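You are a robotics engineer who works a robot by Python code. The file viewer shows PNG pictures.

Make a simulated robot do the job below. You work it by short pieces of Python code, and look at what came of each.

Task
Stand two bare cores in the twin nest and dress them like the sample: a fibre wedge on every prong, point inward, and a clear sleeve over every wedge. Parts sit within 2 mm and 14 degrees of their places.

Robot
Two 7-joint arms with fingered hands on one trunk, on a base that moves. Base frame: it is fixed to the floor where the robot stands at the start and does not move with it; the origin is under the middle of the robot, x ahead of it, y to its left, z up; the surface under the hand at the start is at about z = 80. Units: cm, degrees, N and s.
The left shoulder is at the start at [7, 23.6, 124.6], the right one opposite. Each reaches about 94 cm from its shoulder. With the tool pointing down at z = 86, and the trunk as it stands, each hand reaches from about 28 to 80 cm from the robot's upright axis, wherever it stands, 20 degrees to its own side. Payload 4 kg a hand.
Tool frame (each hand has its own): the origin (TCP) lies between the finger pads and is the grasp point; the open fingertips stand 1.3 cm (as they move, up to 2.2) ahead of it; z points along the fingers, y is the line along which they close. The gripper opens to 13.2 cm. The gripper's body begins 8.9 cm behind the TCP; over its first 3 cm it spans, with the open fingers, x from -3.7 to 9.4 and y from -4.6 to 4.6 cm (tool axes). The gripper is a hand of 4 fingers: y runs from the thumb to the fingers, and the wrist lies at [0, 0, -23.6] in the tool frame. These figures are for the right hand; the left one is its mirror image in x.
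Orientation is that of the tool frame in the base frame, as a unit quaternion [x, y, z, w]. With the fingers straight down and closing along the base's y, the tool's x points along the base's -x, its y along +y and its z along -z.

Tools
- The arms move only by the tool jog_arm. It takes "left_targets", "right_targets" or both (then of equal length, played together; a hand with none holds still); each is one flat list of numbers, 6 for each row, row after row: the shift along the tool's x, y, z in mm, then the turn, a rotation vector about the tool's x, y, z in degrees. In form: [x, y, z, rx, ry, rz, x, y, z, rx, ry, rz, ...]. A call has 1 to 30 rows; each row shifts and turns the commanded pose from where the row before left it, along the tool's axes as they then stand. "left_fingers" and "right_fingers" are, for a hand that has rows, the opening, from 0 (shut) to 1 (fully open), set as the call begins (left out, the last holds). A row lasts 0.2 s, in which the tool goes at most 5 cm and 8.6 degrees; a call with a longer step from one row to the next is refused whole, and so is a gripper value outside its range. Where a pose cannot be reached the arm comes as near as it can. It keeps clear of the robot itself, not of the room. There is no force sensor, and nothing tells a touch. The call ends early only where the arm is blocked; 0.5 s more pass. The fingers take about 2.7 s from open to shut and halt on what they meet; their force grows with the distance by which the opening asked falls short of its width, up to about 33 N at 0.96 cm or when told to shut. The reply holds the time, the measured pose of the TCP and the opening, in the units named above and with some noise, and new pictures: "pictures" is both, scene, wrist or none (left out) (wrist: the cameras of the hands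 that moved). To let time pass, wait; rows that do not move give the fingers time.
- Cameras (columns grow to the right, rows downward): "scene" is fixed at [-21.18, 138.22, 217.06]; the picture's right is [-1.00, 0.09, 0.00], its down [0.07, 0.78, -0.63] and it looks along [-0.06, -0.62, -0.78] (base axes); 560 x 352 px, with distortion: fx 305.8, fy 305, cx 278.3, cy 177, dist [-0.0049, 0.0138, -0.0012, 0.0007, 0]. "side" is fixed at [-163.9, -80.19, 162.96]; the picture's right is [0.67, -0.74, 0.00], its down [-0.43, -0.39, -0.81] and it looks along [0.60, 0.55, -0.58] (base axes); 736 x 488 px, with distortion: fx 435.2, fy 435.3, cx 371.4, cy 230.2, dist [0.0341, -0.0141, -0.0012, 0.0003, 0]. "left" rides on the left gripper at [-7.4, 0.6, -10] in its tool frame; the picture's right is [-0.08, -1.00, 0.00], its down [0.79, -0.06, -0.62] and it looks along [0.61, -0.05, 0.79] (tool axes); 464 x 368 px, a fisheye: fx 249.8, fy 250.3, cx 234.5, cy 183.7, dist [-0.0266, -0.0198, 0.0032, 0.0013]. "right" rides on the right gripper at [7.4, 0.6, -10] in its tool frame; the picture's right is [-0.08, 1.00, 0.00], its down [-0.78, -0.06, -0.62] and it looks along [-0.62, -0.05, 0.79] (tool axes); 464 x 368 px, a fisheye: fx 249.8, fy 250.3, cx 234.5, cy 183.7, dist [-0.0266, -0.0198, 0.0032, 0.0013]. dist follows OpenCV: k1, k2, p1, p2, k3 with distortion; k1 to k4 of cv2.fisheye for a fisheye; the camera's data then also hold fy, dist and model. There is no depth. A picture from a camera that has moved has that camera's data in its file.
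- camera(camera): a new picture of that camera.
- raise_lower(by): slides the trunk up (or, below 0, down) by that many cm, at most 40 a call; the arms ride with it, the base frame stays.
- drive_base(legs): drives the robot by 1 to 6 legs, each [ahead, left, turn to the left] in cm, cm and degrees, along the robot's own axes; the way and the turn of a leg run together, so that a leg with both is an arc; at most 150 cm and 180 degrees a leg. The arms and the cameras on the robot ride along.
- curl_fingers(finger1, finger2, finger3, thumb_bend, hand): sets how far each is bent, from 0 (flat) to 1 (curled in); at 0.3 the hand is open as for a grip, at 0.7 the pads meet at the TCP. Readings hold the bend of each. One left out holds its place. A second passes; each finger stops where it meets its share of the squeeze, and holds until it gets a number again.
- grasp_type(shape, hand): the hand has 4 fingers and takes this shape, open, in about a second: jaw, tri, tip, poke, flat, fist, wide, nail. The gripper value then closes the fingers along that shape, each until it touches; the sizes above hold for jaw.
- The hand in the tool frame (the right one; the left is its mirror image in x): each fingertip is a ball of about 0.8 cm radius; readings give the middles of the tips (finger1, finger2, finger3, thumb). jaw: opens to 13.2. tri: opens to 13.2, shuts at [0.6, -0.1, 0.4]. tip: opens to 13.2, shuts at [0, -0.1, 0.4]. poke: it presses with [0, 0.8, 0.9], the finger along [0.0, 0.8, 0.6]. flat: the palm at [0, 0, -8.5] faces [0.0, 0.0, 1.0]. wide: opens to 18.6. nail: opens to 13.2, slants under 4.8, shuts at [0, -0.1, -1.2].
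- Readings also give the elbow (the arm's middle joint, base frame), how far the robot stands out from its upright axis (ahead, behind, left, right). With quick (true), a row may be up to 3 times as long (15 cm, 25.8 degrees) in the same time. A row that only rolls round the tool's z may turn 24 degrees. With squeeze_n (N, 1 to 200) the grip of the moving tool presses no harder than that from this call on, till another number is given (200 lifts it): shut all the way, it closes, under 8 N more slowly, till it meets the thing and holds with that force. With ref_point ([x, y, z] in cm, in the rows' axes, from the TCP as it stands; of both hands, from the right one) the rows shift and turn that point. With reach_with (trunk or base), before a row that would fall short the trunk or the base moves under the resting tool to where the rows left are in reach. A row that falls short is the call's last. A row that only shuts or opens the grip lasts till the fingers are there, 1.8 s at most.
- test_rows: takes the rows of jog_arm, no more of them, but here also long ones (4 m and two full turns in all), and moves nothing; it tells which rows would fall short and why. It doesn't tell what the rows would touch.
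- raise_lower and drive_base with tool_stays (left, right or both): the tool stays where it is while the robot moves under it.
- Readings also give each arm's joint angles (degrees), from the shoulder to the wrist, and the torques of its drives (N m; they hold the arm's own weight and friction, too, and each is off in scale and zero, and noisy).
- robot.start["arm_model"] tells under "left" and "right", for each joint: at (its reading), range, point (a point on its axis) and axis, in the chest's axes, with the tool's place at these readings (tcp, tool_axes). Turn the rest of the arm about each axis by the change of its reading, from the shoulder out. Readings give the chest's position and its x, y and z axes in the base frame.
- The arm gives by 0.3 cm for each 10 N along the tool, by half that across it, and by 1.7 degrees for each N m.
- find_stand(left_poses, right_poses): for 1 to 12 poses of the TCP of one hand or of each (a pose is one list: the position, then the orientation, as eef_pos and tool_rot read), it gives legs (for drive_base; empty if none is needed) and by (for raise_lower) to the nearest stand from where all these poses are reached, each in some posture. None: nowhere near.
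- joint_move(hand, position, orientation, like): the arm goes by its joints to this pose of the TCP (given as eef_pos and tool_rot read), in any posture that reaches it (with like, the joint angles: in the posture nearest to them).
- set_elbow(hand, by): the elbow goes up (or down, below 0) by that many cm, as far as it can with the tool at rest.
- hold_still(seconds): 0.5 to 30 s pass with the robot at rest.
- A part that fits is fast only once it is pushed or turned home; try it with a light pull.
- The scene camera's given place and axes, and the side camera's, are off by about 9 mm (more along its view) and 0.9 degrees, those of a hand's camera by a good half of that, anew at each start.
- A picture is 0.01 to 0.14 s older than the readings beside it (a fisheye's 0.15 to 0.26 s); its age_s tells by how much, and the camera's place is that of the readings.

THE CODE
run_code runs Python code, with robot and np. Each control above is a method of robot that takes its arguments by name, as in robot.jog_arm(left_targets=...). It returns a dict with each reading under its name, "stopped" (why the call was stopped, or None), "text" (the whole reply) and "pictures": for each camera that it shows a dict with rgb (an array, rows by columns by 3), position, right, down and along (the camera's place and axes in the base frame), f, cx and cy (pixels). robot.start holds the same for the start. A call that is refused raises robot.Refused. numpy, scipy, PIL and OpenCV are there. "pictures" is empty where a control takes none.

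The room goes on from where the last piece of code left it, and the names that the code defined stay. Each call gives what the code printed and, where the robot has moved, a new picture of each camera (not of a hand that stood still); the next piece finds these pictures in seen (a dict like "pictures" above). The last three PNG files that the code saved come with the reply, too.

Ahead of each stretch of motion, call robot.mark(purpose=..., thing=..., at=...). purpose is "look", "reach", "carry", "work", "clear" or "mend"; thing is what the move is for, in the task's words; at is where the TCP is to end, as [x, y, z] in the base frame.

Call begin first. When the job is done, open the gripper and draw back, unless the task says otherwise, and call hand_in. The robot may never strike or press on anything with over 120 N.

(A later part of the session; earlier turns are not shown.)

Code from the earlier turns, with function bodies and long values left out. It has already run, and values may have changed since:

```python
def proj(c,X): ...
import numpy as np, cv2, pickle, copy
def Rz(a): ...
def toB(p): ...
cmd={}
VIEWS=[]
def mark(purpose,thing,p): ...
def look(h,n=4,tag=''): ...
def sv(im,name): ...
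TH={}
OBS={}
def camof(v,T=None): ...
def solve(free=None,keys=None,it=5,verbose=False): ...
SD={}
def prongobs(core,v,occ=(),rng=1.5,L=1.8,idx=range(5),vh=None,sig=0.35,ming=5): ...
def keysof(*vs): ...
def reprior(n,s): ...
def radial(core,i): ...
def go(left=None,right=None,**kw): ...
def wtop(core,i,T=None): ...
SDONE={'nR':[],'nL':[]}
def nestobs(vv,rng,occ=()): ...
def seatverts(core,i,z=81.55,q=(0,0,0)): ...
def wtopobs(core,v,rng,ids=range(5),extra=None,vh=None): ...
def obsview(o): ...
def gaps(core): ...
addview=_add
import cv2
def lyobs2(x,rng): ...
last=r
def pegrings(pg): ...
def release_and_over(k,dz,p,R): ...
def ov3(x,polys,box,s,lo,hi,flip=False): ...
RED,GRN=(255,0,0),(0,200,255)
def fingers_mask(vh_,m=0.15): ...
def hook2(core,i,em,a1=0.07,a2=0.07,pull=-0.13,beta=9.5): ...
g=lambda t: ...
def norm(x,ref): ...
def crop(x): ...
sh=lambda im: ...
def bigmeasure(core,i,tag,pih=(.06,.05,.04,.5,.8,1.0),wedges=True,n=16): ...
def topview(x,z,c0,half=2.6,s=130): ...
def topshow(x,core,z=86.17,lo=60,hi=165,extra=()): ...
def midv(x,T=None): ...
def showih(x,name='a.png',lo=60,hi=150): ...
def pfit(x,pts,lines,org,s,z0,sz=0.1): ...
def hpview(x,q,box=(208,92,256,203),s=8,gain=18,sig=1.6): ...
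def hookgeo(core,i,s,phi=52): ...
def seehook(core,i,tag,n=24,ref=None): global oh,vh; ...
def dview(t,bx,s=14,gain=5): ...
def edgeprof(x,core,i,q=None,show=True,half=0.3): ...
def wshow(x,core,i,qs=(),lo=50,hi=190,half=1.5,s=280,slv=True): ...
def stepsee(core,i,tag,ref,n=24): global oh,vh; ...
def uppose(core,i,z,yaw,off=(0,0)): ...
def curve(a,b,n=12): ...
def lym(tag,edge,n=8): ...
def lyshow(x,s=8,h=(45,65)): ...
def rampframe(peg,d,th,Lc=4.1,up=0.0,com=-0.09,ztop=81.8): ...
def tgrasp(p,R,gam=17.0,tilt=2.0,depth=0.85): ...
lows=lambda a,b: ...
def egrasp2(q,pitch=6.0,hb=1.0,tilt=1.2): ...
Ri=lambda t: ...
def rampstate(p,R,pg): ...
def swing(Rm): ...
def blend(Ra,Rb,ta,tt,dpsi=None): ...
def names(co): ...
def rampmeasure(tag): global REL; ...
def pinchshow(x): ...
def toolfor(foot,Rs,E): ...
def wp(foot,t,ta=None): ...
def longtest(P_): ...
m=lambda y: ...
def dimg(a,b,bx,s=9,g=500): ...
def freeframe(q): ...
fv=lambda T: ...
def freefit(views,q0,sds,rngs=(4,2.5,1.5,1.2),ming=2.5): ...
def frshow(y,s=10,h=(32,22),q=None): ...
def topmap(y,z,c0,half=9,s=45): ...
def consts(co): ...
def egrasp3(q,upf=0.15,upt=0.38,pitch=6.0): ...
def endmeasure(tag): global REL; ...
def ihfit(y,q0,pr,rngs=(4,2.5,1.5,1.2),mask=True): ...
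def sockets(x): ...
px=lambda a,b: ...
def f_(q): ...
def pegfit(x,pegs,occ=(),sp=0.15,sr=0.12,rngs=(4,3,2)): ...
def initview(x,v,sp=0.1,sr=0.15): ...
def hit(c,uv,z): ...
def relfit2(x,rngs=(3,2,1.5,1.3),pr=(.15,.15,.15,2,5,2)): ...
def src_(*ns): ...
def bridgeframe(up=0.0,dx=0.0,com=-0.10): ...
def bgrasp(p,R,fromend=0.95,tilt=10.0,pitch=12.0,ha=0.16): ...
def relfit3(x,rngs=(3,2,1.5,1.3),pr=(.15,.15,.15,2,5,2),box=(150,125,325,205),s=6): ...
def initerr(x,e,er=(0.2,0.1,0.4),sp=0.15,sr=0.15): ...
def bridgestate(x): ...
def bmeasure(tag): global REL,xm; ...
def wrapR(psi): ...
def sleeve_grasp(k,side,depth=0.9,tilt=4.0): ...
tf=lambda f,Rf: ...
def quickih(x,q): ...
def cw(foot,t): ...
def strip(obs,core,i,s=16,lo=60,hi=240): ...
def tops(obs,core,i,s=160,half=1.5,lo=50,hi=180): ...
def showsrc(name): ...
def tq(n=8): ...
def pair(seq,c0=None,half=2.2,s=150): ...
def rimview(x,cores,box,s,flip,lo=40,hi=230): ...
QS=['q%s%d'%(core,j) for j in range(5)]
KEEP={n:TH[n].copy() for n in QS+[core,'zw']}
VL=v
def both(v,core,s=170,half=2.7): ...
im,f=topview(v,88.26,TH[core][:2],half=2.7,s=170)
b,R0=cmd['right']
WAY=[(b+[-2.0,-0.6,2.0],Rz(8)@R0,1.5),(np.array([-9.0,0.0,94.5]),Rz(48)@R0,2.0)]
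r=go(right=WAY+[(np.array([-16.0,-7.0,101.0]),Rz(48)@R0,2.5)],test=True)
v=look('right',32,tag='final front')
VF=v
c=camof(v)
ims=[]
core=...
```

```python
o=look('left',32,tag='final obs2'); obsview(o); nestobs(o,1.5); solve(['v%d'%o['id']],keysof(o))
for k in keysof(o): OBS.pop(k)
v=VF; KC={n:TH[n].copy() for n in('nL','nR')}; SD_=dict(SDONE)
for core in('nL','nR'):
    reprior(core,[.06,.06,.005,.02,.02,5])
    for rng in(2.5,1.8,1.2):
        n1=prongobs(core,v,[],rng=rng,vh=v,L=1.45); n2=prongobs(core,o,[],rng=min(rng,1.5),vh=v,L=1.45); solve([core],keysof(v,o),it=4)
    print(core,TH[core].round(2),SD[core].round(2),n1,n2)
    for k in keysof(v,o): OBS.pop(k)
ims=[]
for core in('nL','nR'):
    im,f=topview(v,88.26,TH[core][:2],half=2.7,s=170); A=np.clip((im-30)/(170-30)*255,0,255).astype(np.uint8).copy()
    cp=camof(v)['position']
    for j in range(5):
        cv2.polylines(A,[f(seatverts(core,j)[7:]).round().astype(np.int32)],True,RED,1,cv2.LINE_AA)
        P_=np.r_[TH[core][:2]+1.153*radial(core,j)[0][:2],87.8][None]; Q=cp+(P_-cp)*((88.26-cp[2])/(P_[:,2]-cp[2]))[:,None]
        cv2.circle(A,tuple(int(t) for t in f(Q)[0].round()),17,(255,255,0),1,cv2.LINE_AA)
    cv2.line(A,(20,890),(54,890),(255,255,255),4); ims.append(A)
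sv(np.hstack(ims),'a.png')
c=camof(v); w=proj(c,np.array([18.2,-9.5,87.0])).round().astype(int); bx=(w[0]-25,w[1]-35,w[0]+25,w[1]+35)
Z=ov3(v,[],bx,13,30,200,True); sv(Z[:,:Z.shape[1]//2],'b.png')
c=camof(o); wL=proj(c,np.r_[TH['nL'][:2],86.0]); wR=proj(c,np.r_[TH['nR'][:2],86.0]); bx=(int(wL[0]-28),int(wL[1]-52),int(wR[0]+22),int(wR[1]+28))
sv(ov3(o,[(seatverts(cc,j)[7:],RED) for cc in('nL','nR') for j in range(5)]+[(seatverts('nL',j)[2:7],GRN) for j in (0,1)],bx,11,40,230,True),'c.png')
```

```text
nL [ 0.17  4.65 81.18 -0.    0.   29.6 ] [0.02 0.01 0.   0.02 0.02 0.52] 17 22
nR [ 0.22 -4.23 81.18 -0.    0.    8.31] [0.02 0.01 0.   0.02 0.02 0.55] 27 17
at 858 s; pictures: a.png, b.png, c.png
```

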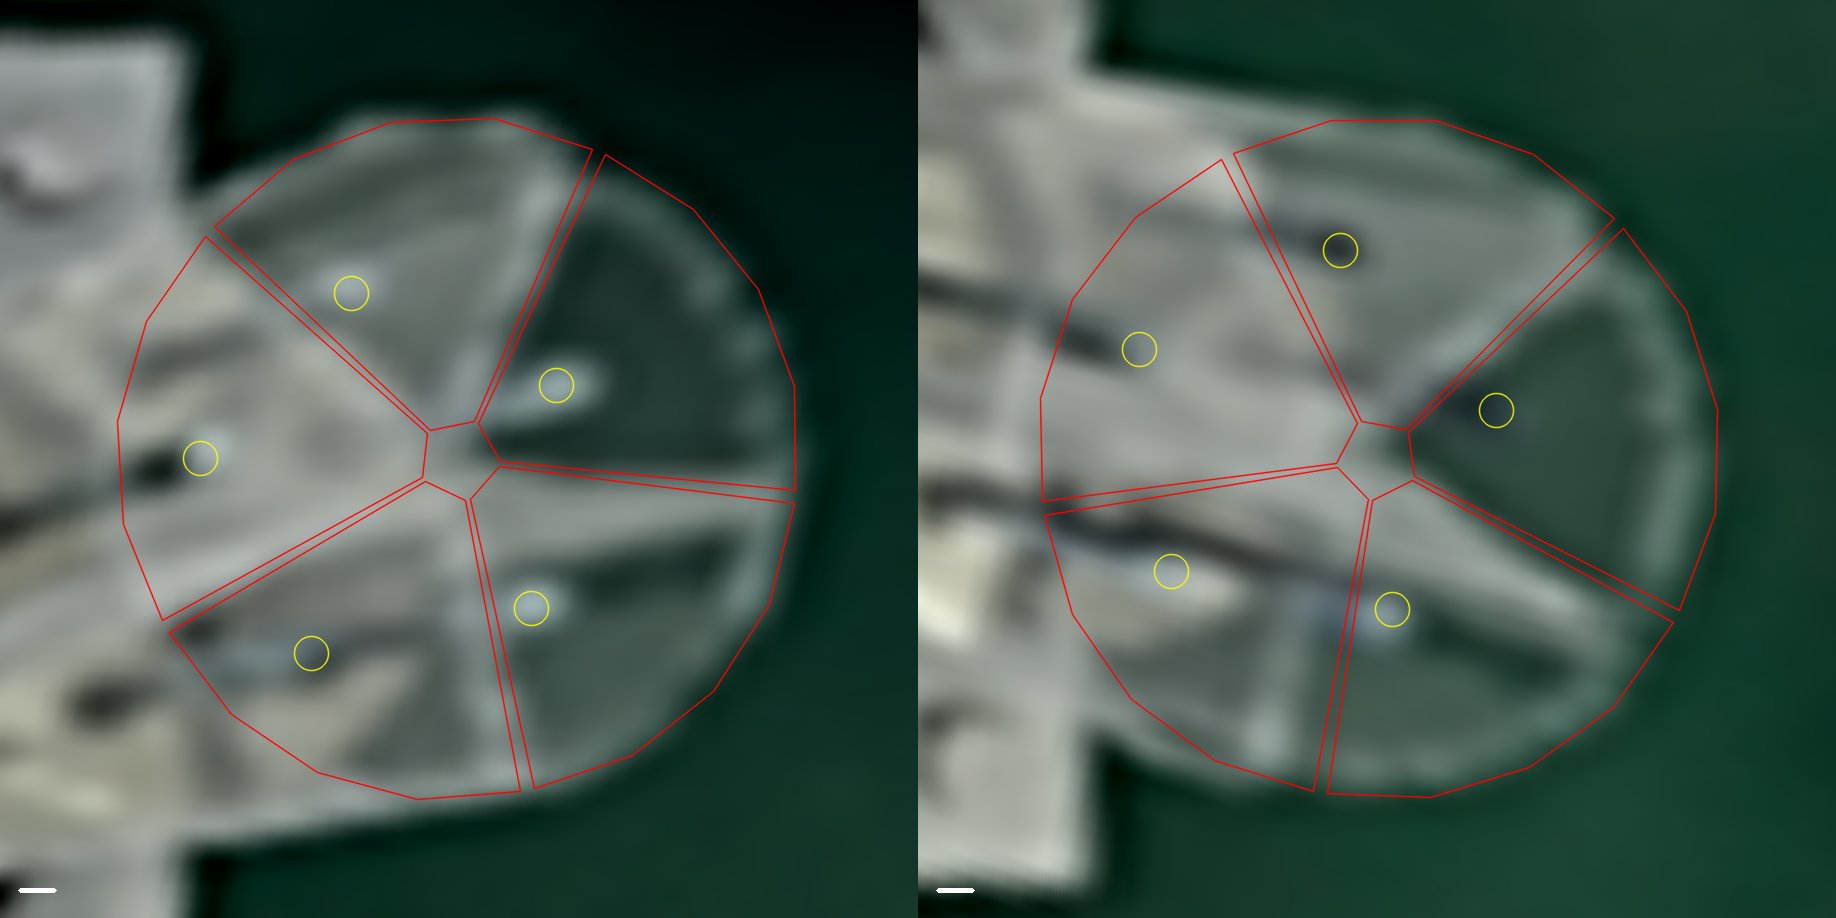

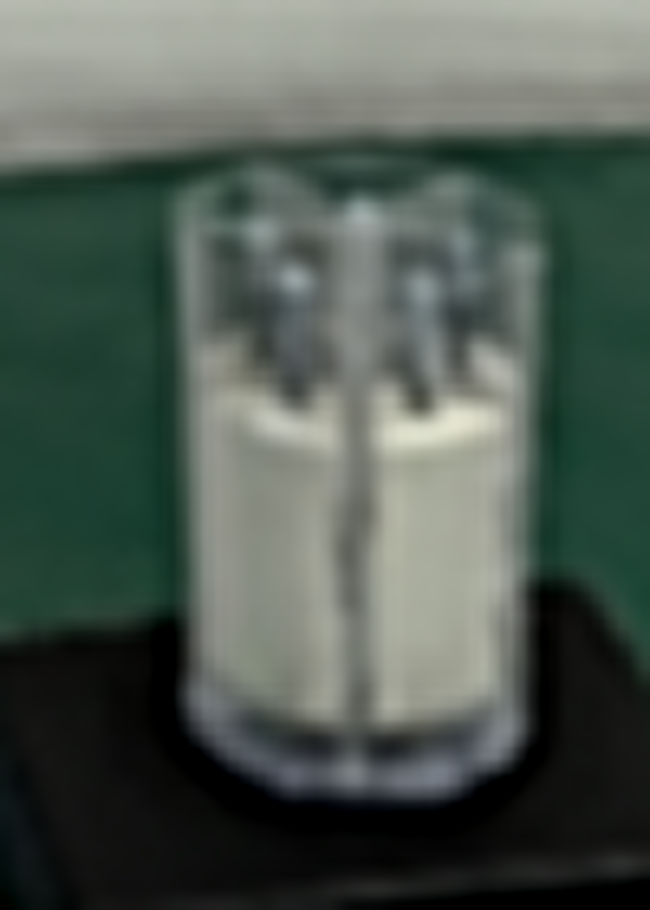

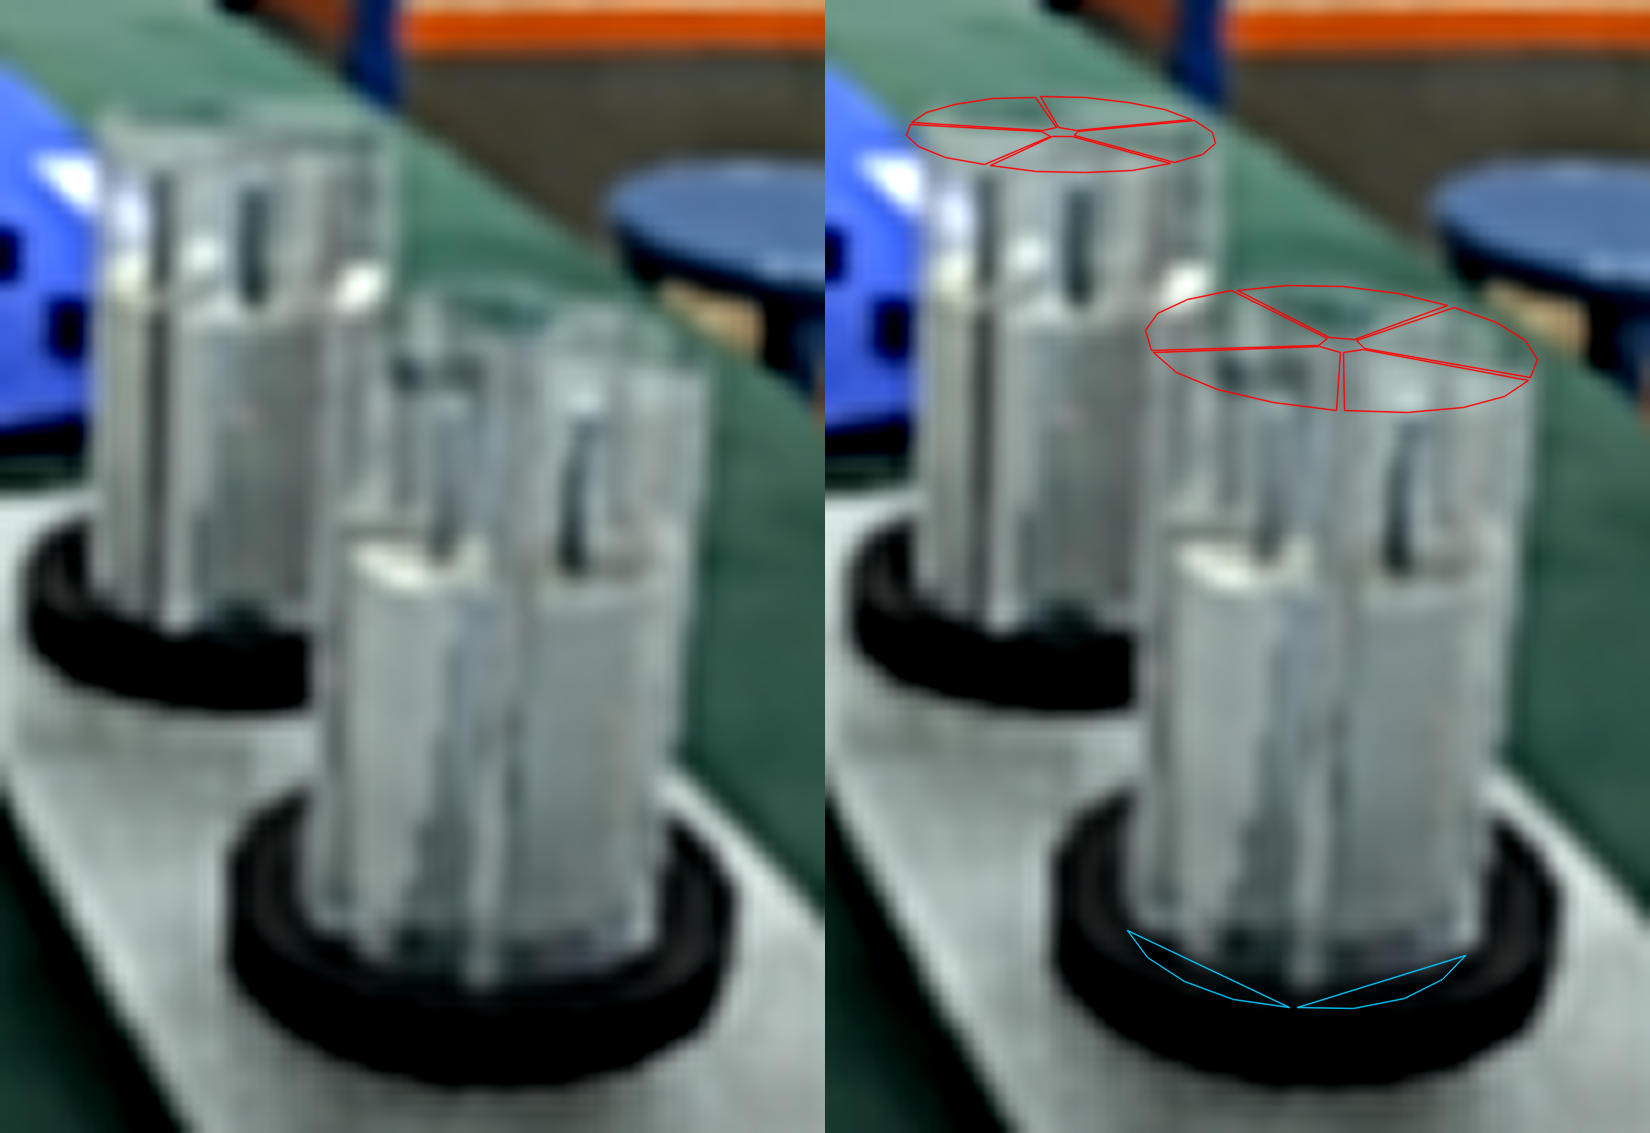

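```python
L=list(VIEWS.values()) if isinstance(VIEWS,dict) else VIEWS
VU=[x for x in L if x.get('tag')=='up s nR1'][-1]; VC=[x for x in L if x.get('tag') in('carry 1','carry 2','hover s nL0')]
print([ (x['tag'],'v%d'%x['id'] in TH) for x in [VU]+VC], camof(VU)['position'], KC)
def rect(v,core,z,lo=40,hi=180,s=170,half=2.7,prongz=87.8):
    im,f=topview(v,z,TH[core][:2],half=half,s=s); A=np.clip((im-lo)/(hi-lo)*255,0,255).astype(np.uint8).copy(); cp=camof(v)['position']
    for j in range(5):
        P_=seatverts(core,j)[7:] if z>87 else wtop(core,j)
        cv2.polylines(A,[f(P_).round().astype(np.int32)],True,RED if z>87 else GRN,1,cv2.LINE_AA)
        for pz in(prongz,86.17):
            P_=np.r_[TH[core][:2]+1.153*radial(core,j)[0][:2],pz][None]; Q=cp+(P_-cp)*((z-cp[2])/(P_[:,2]-cp[2]))[:,None]
            cv2.circle(A,tuple(int(t) for t in f(Q)[0].round()),17,(255,255,0),1,cv2.LINE_AA)
    return A
QK={j:TH['qnR%d'%j].copy() for j in range(5)}; print(QK)
for j in range(5): TH['qnR%d'%j][:]=0
NR=TH['nR'].copy(); TH['nR'][:]=KC['nR']
sv(np.hstack([rect(VU,'nR',86.17),rect(VU,'nR',88.2)]),'a.png')
sv(np.hstack([rect(VF,'nR',86.17),rect(VF,'nR',88.2)]),'b.png')
```

```text
[('up s nR1', True), ('hover s nL0', True), ('hover s nL0', True), ('carry 1', True), ('carry 2', True), ('hover s nL0', True)] [ -5.8    -2.719 102.396] {'nL': array([ 0.141,  4.635, 81.183,  0.   ,  0.001, 31.   ]), 'nR': array([ 0.161, -4.279, 81.184,  0.   ,  0.   ,  9.088])}
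{0: array([-0.056,  0.025, -8.91 ]), 1: array([ 0.  ,  0.01, -2.5 ]), 2: array([-0.007,  0.008, -2.188]), 3: array([ 0.01 , -0.011, -3.834]), 4: array([-0.046,  0.043, -2.497])}
at 858 s; pictures: a.png, b.png
```

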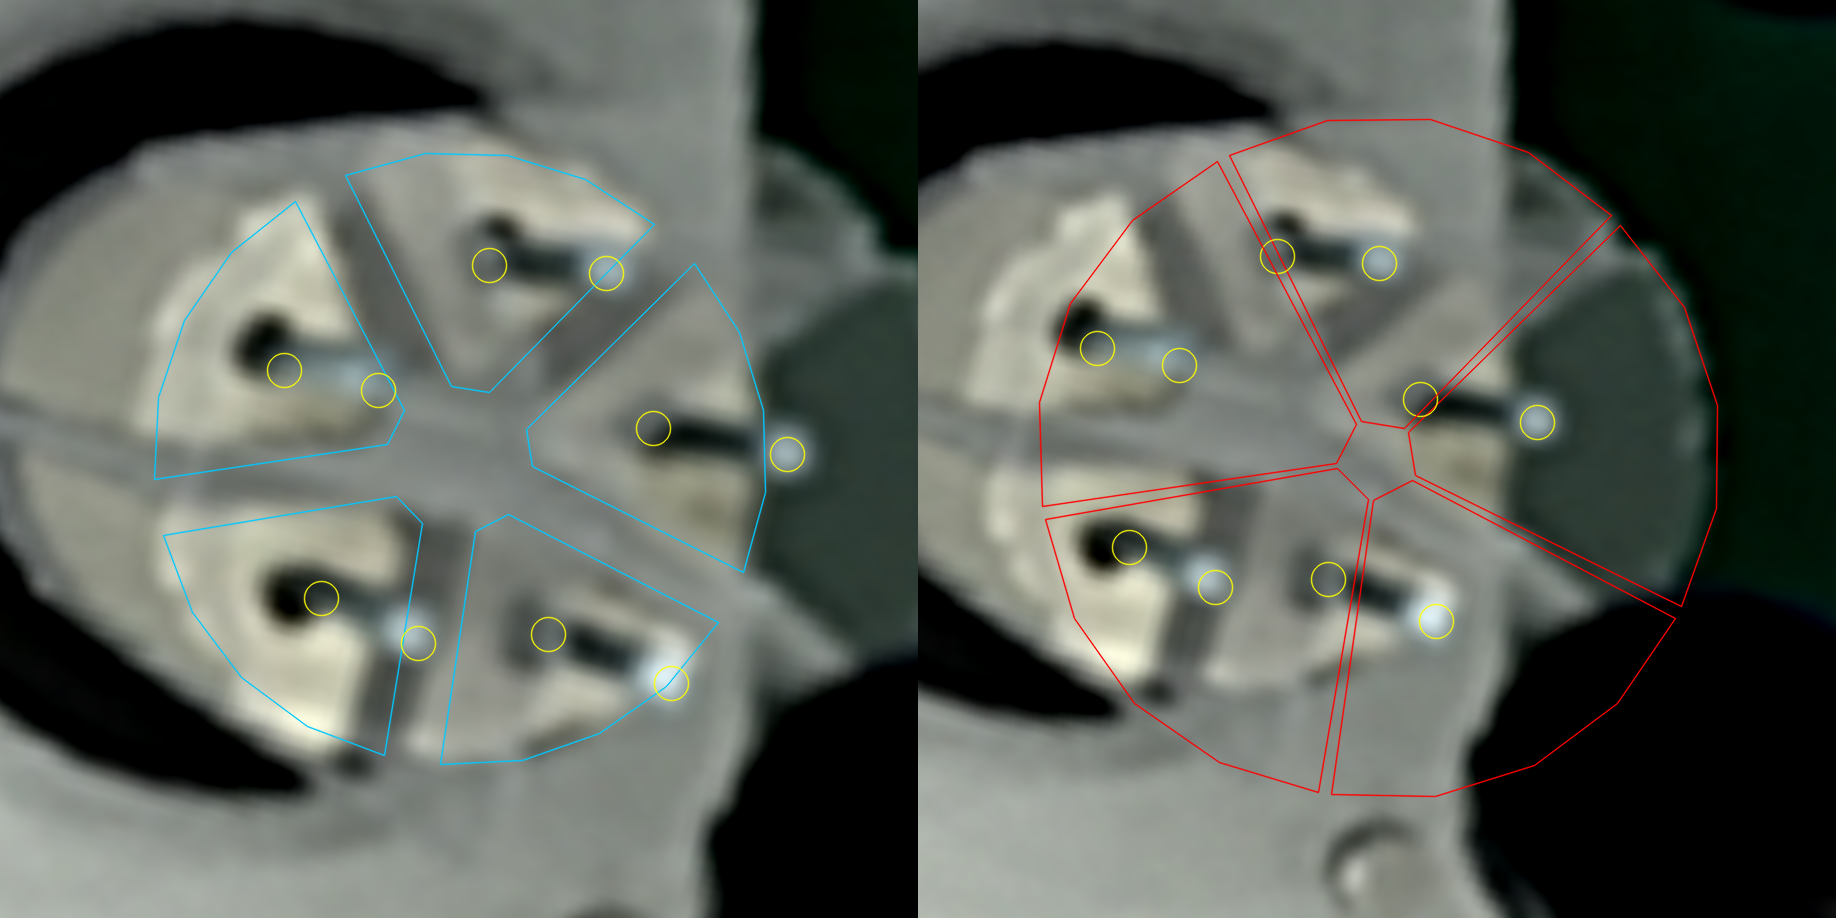

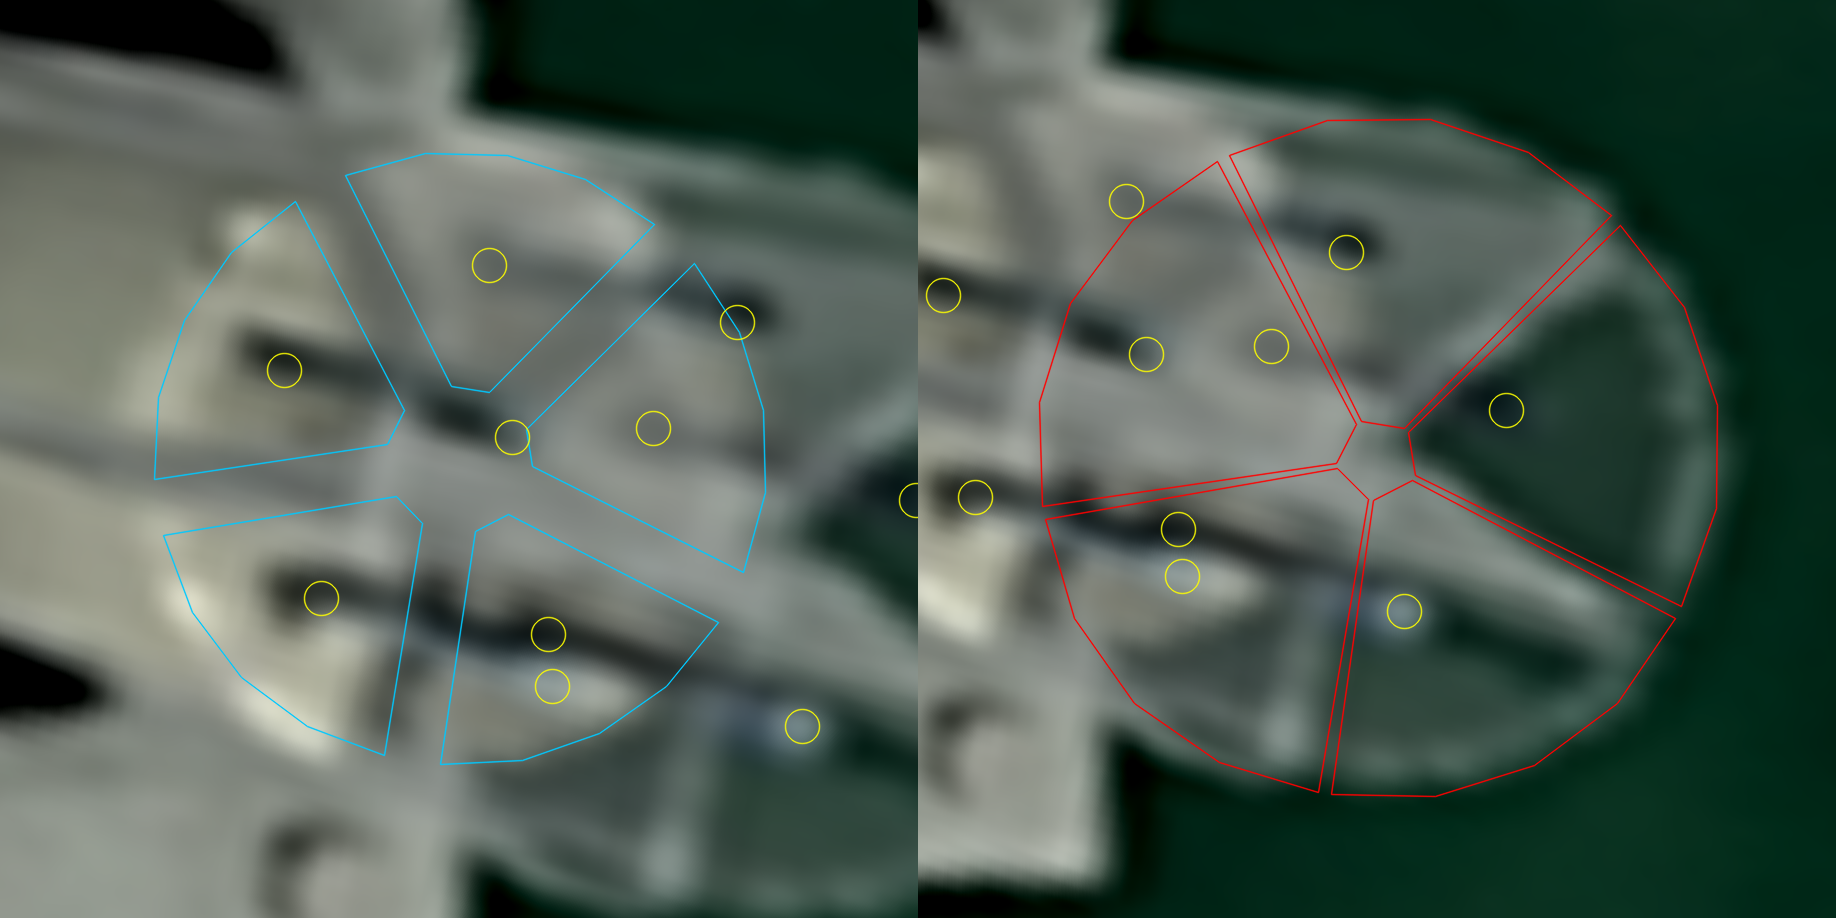

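```python
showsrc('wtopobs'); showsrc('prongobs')
def fitw(v,core):
    # prong tips as bright blobs -> core pose; then wedge edges by profiles
    c=camof(v); im=v['rgbf'].astype(np.float32)
    res=[]
    for j in range(5):
        q=np.zeros(3)
        for it in range(4):
            E,_=edgeprof(v,core,j,q=q,show=False,half=0.3 if it==0 else 0.2)
            T=dict(TH); T['q%s%d'%(core,j)]=q; W=wtop(core,j,T); cc=np.r_[TH[core][:2]+1.153*radial(core,j)[0][:2]+q[:2],86.17]
            A=np.array([[r[6][0],r[6][1],np.cross(r[5]-cc,r[6])[2]*np.pi/180] for r in E]); y=np.array([r[3] for r in E]); g=np.array([r[4] for r in E])
            wt=np.clip(g,0,250)/250*(np.abs(y)<(0.2 if it==0 else 0.12))
            for _ in range(5):
                d=np.linalg.solve((A*wt[:,None]).T@A+np.diag([.05,.05,1e-5]),(A*wt[:,None]).T@y); r_=y-A@d; wt=np.clip(g,0,250)/250*(np.abs(y)<0.21)/(1+(r_/0.04)**2)
            q=q+d
        res.append(q); print(core,j,q.round(2),'n %.1f'%wt.sum())
    return np.array(res)
TH['nR'][:]=KC['nR']; TH['nR'][:2]+=(-0.04,0.05); TH['nR'][5]-=2.3
TH['nL'][:2]=(0.141,4.645); TH['nL'][5]=30.65
QR=fitw(VU,'nR'); QL=fitw(VL,'nL')
for j in range(5): TH['qnR%d'%j][:]=QR[j]; TH['qnL%d'%j][:]=QL[j]
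sv(np.hstack([rect(VU,'nR',86.17),rect(VL,'nL',86.17)]),'a.png')
```

```text
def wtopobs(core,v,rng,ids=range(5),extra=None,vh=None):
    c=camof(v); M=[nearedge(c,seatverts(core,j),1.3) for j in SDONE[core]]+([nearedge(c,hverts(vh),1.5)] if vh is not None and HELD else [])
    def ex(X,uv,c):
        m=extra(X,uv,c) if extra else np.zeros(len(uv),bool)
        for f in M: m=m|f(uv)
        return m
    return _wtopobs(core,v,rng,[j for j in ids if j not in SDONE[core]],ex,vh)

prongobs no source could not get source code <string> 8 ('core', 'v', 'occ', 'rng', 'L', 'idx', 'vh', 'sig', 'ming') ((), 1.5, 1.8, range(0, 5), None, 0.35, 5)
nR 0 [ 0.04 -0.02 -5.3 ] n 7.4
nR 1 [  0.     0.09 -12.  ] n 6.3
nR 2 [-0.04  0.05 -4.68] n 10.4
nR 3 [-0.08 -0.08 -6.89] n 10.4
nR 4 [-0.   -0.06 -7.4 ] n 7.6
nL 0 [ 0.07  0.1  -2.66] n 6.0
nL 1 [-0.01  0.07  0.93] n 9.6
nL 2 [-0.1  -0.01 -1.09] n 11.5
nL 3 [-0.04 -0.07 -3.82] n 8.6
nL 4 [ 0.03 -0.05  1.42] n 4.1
at 858 s; pictures: a.png
```

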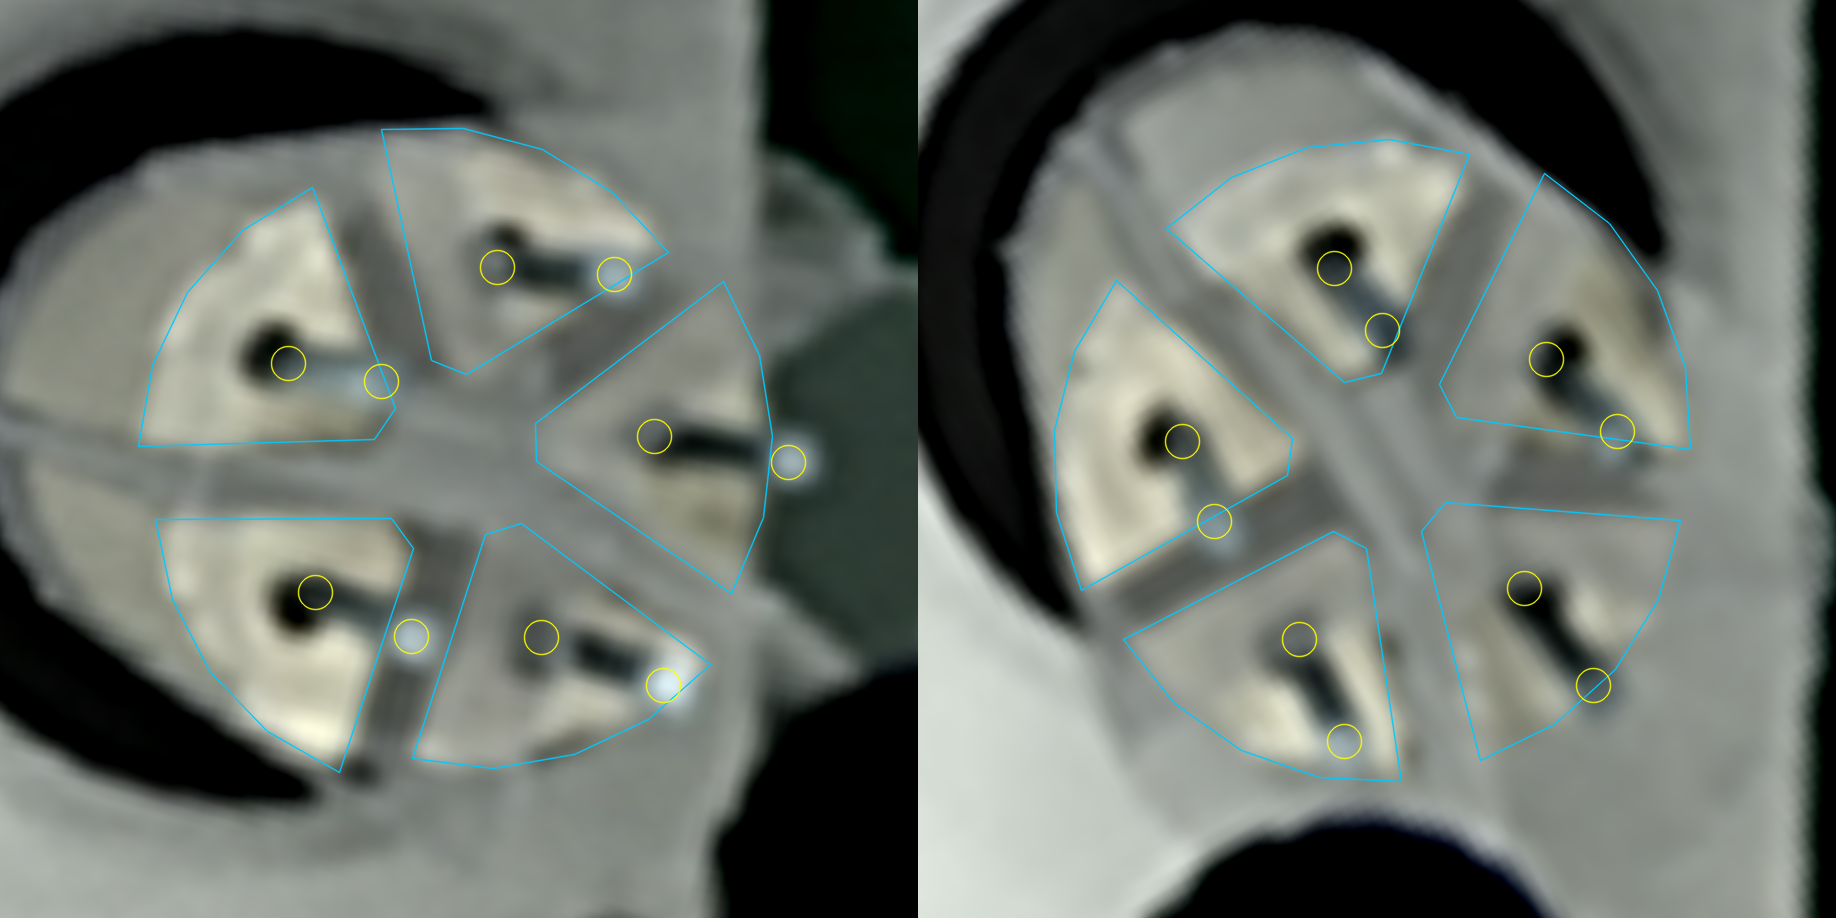

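```python
b,R0=cmd['right']; bl,Rl=cmd['left']
PR=np.array([-15.0,-5.0,100.5]); PL=bl+np.array([-2.0,4.0,7.0])
mark('clear','dressed cores',PR)
go(left=[(PL,Rl,2.5)],right=[(PR,R0,2.5)],pad=1)
v=look('right',16,tag='end'); o=look('left',16,tag='end obs')
print(last['left_grip_width'],last['right_grip_width'],last.get('stopped'))
ims=[]
for x in(v,o):
    w=proj(camof(x),np.array([2.0,-1.0,85.0])).round().astype(int); x0=int(np.clip(w[0]-75,0,464-150)); y0=int(np.clip(w[1]-60,0,368-150))
    ims.append(np.clip(cv2.resize(x['rgbf'][y0:y0+150,x0:x0+150].astype(np.float32),None,fx=6,fy=6,interpolation=cv2.INTER_CUBIC)*(1.2 if x is v else 1.0),0,255).astype(np.uint8)[::-1,::-1])
sv(np.hstack(ims),'a.png')
```

```text
left t 859.9 at [ 6.31 22.51 97.47] yaw 66.7 err [-0.09  0.06  0.02] [ 0.1   0.18 -0.27] grip 10.54 q [106.3, 31.8, -120.4, 64.1, -72.1, 43.3, -79.1]
right t 859.9 at [-15.25  -4.92 100.6 ] yaw -5.7 err [-0.25  0.08  0.1 ] [0.09 0.06 0.12] grip 13.01 q [116.1, 22.5, -107.2, 117.1, -66.5, 24.4, 100.8]
10.54 13.01 None
at 860 s; pictures: scene, right, left, side, a.png
```

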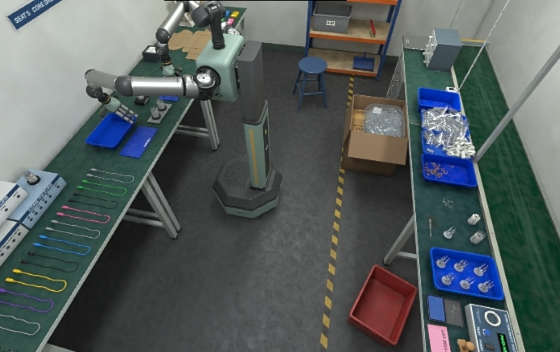

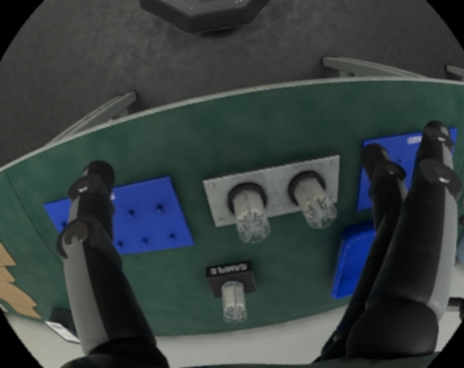

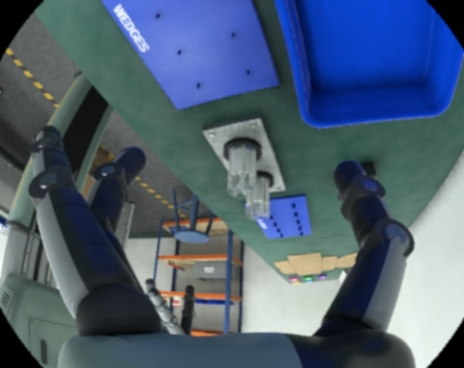

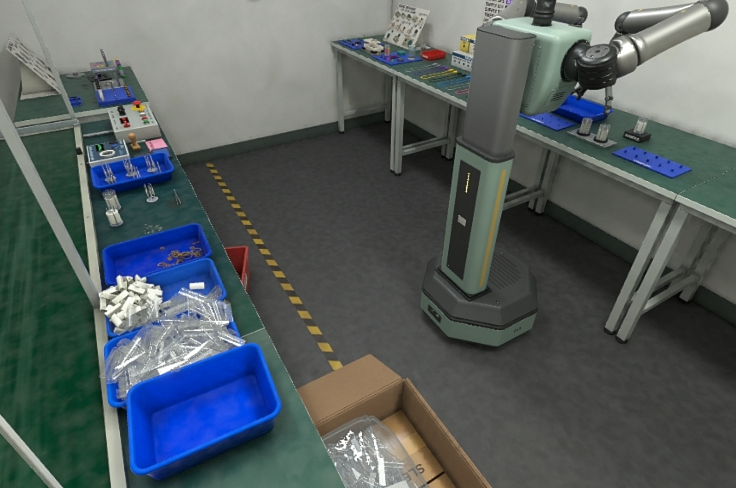

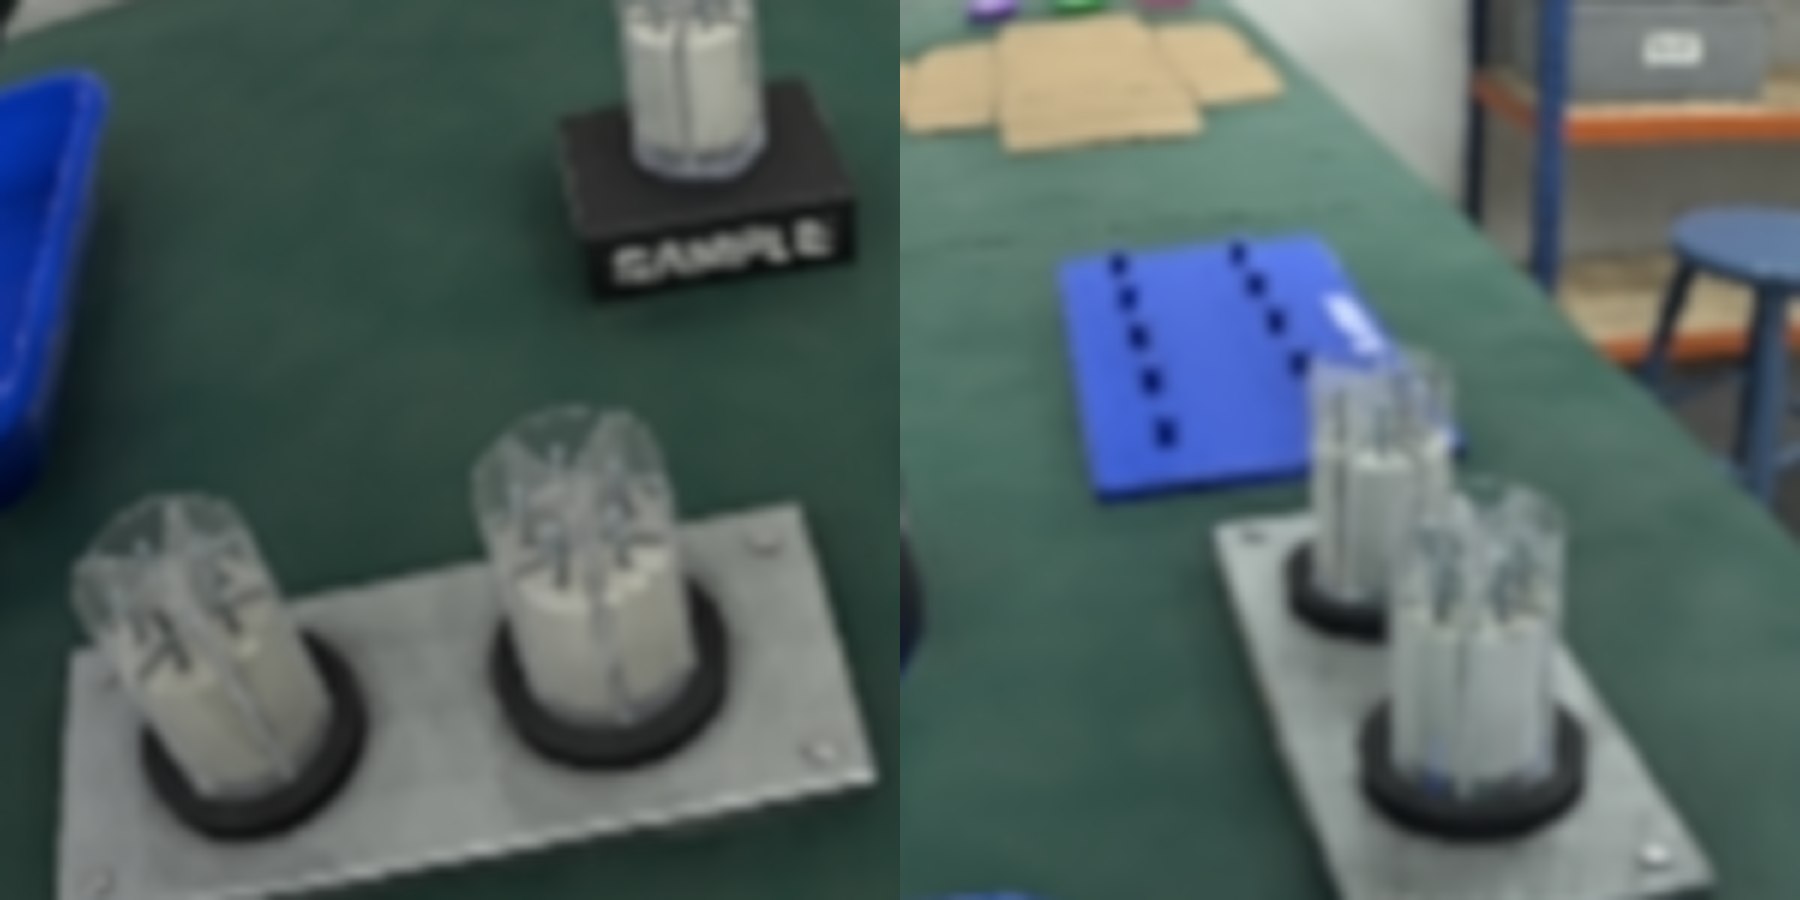

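Request:
hand_in()

```text
Handed in.
```

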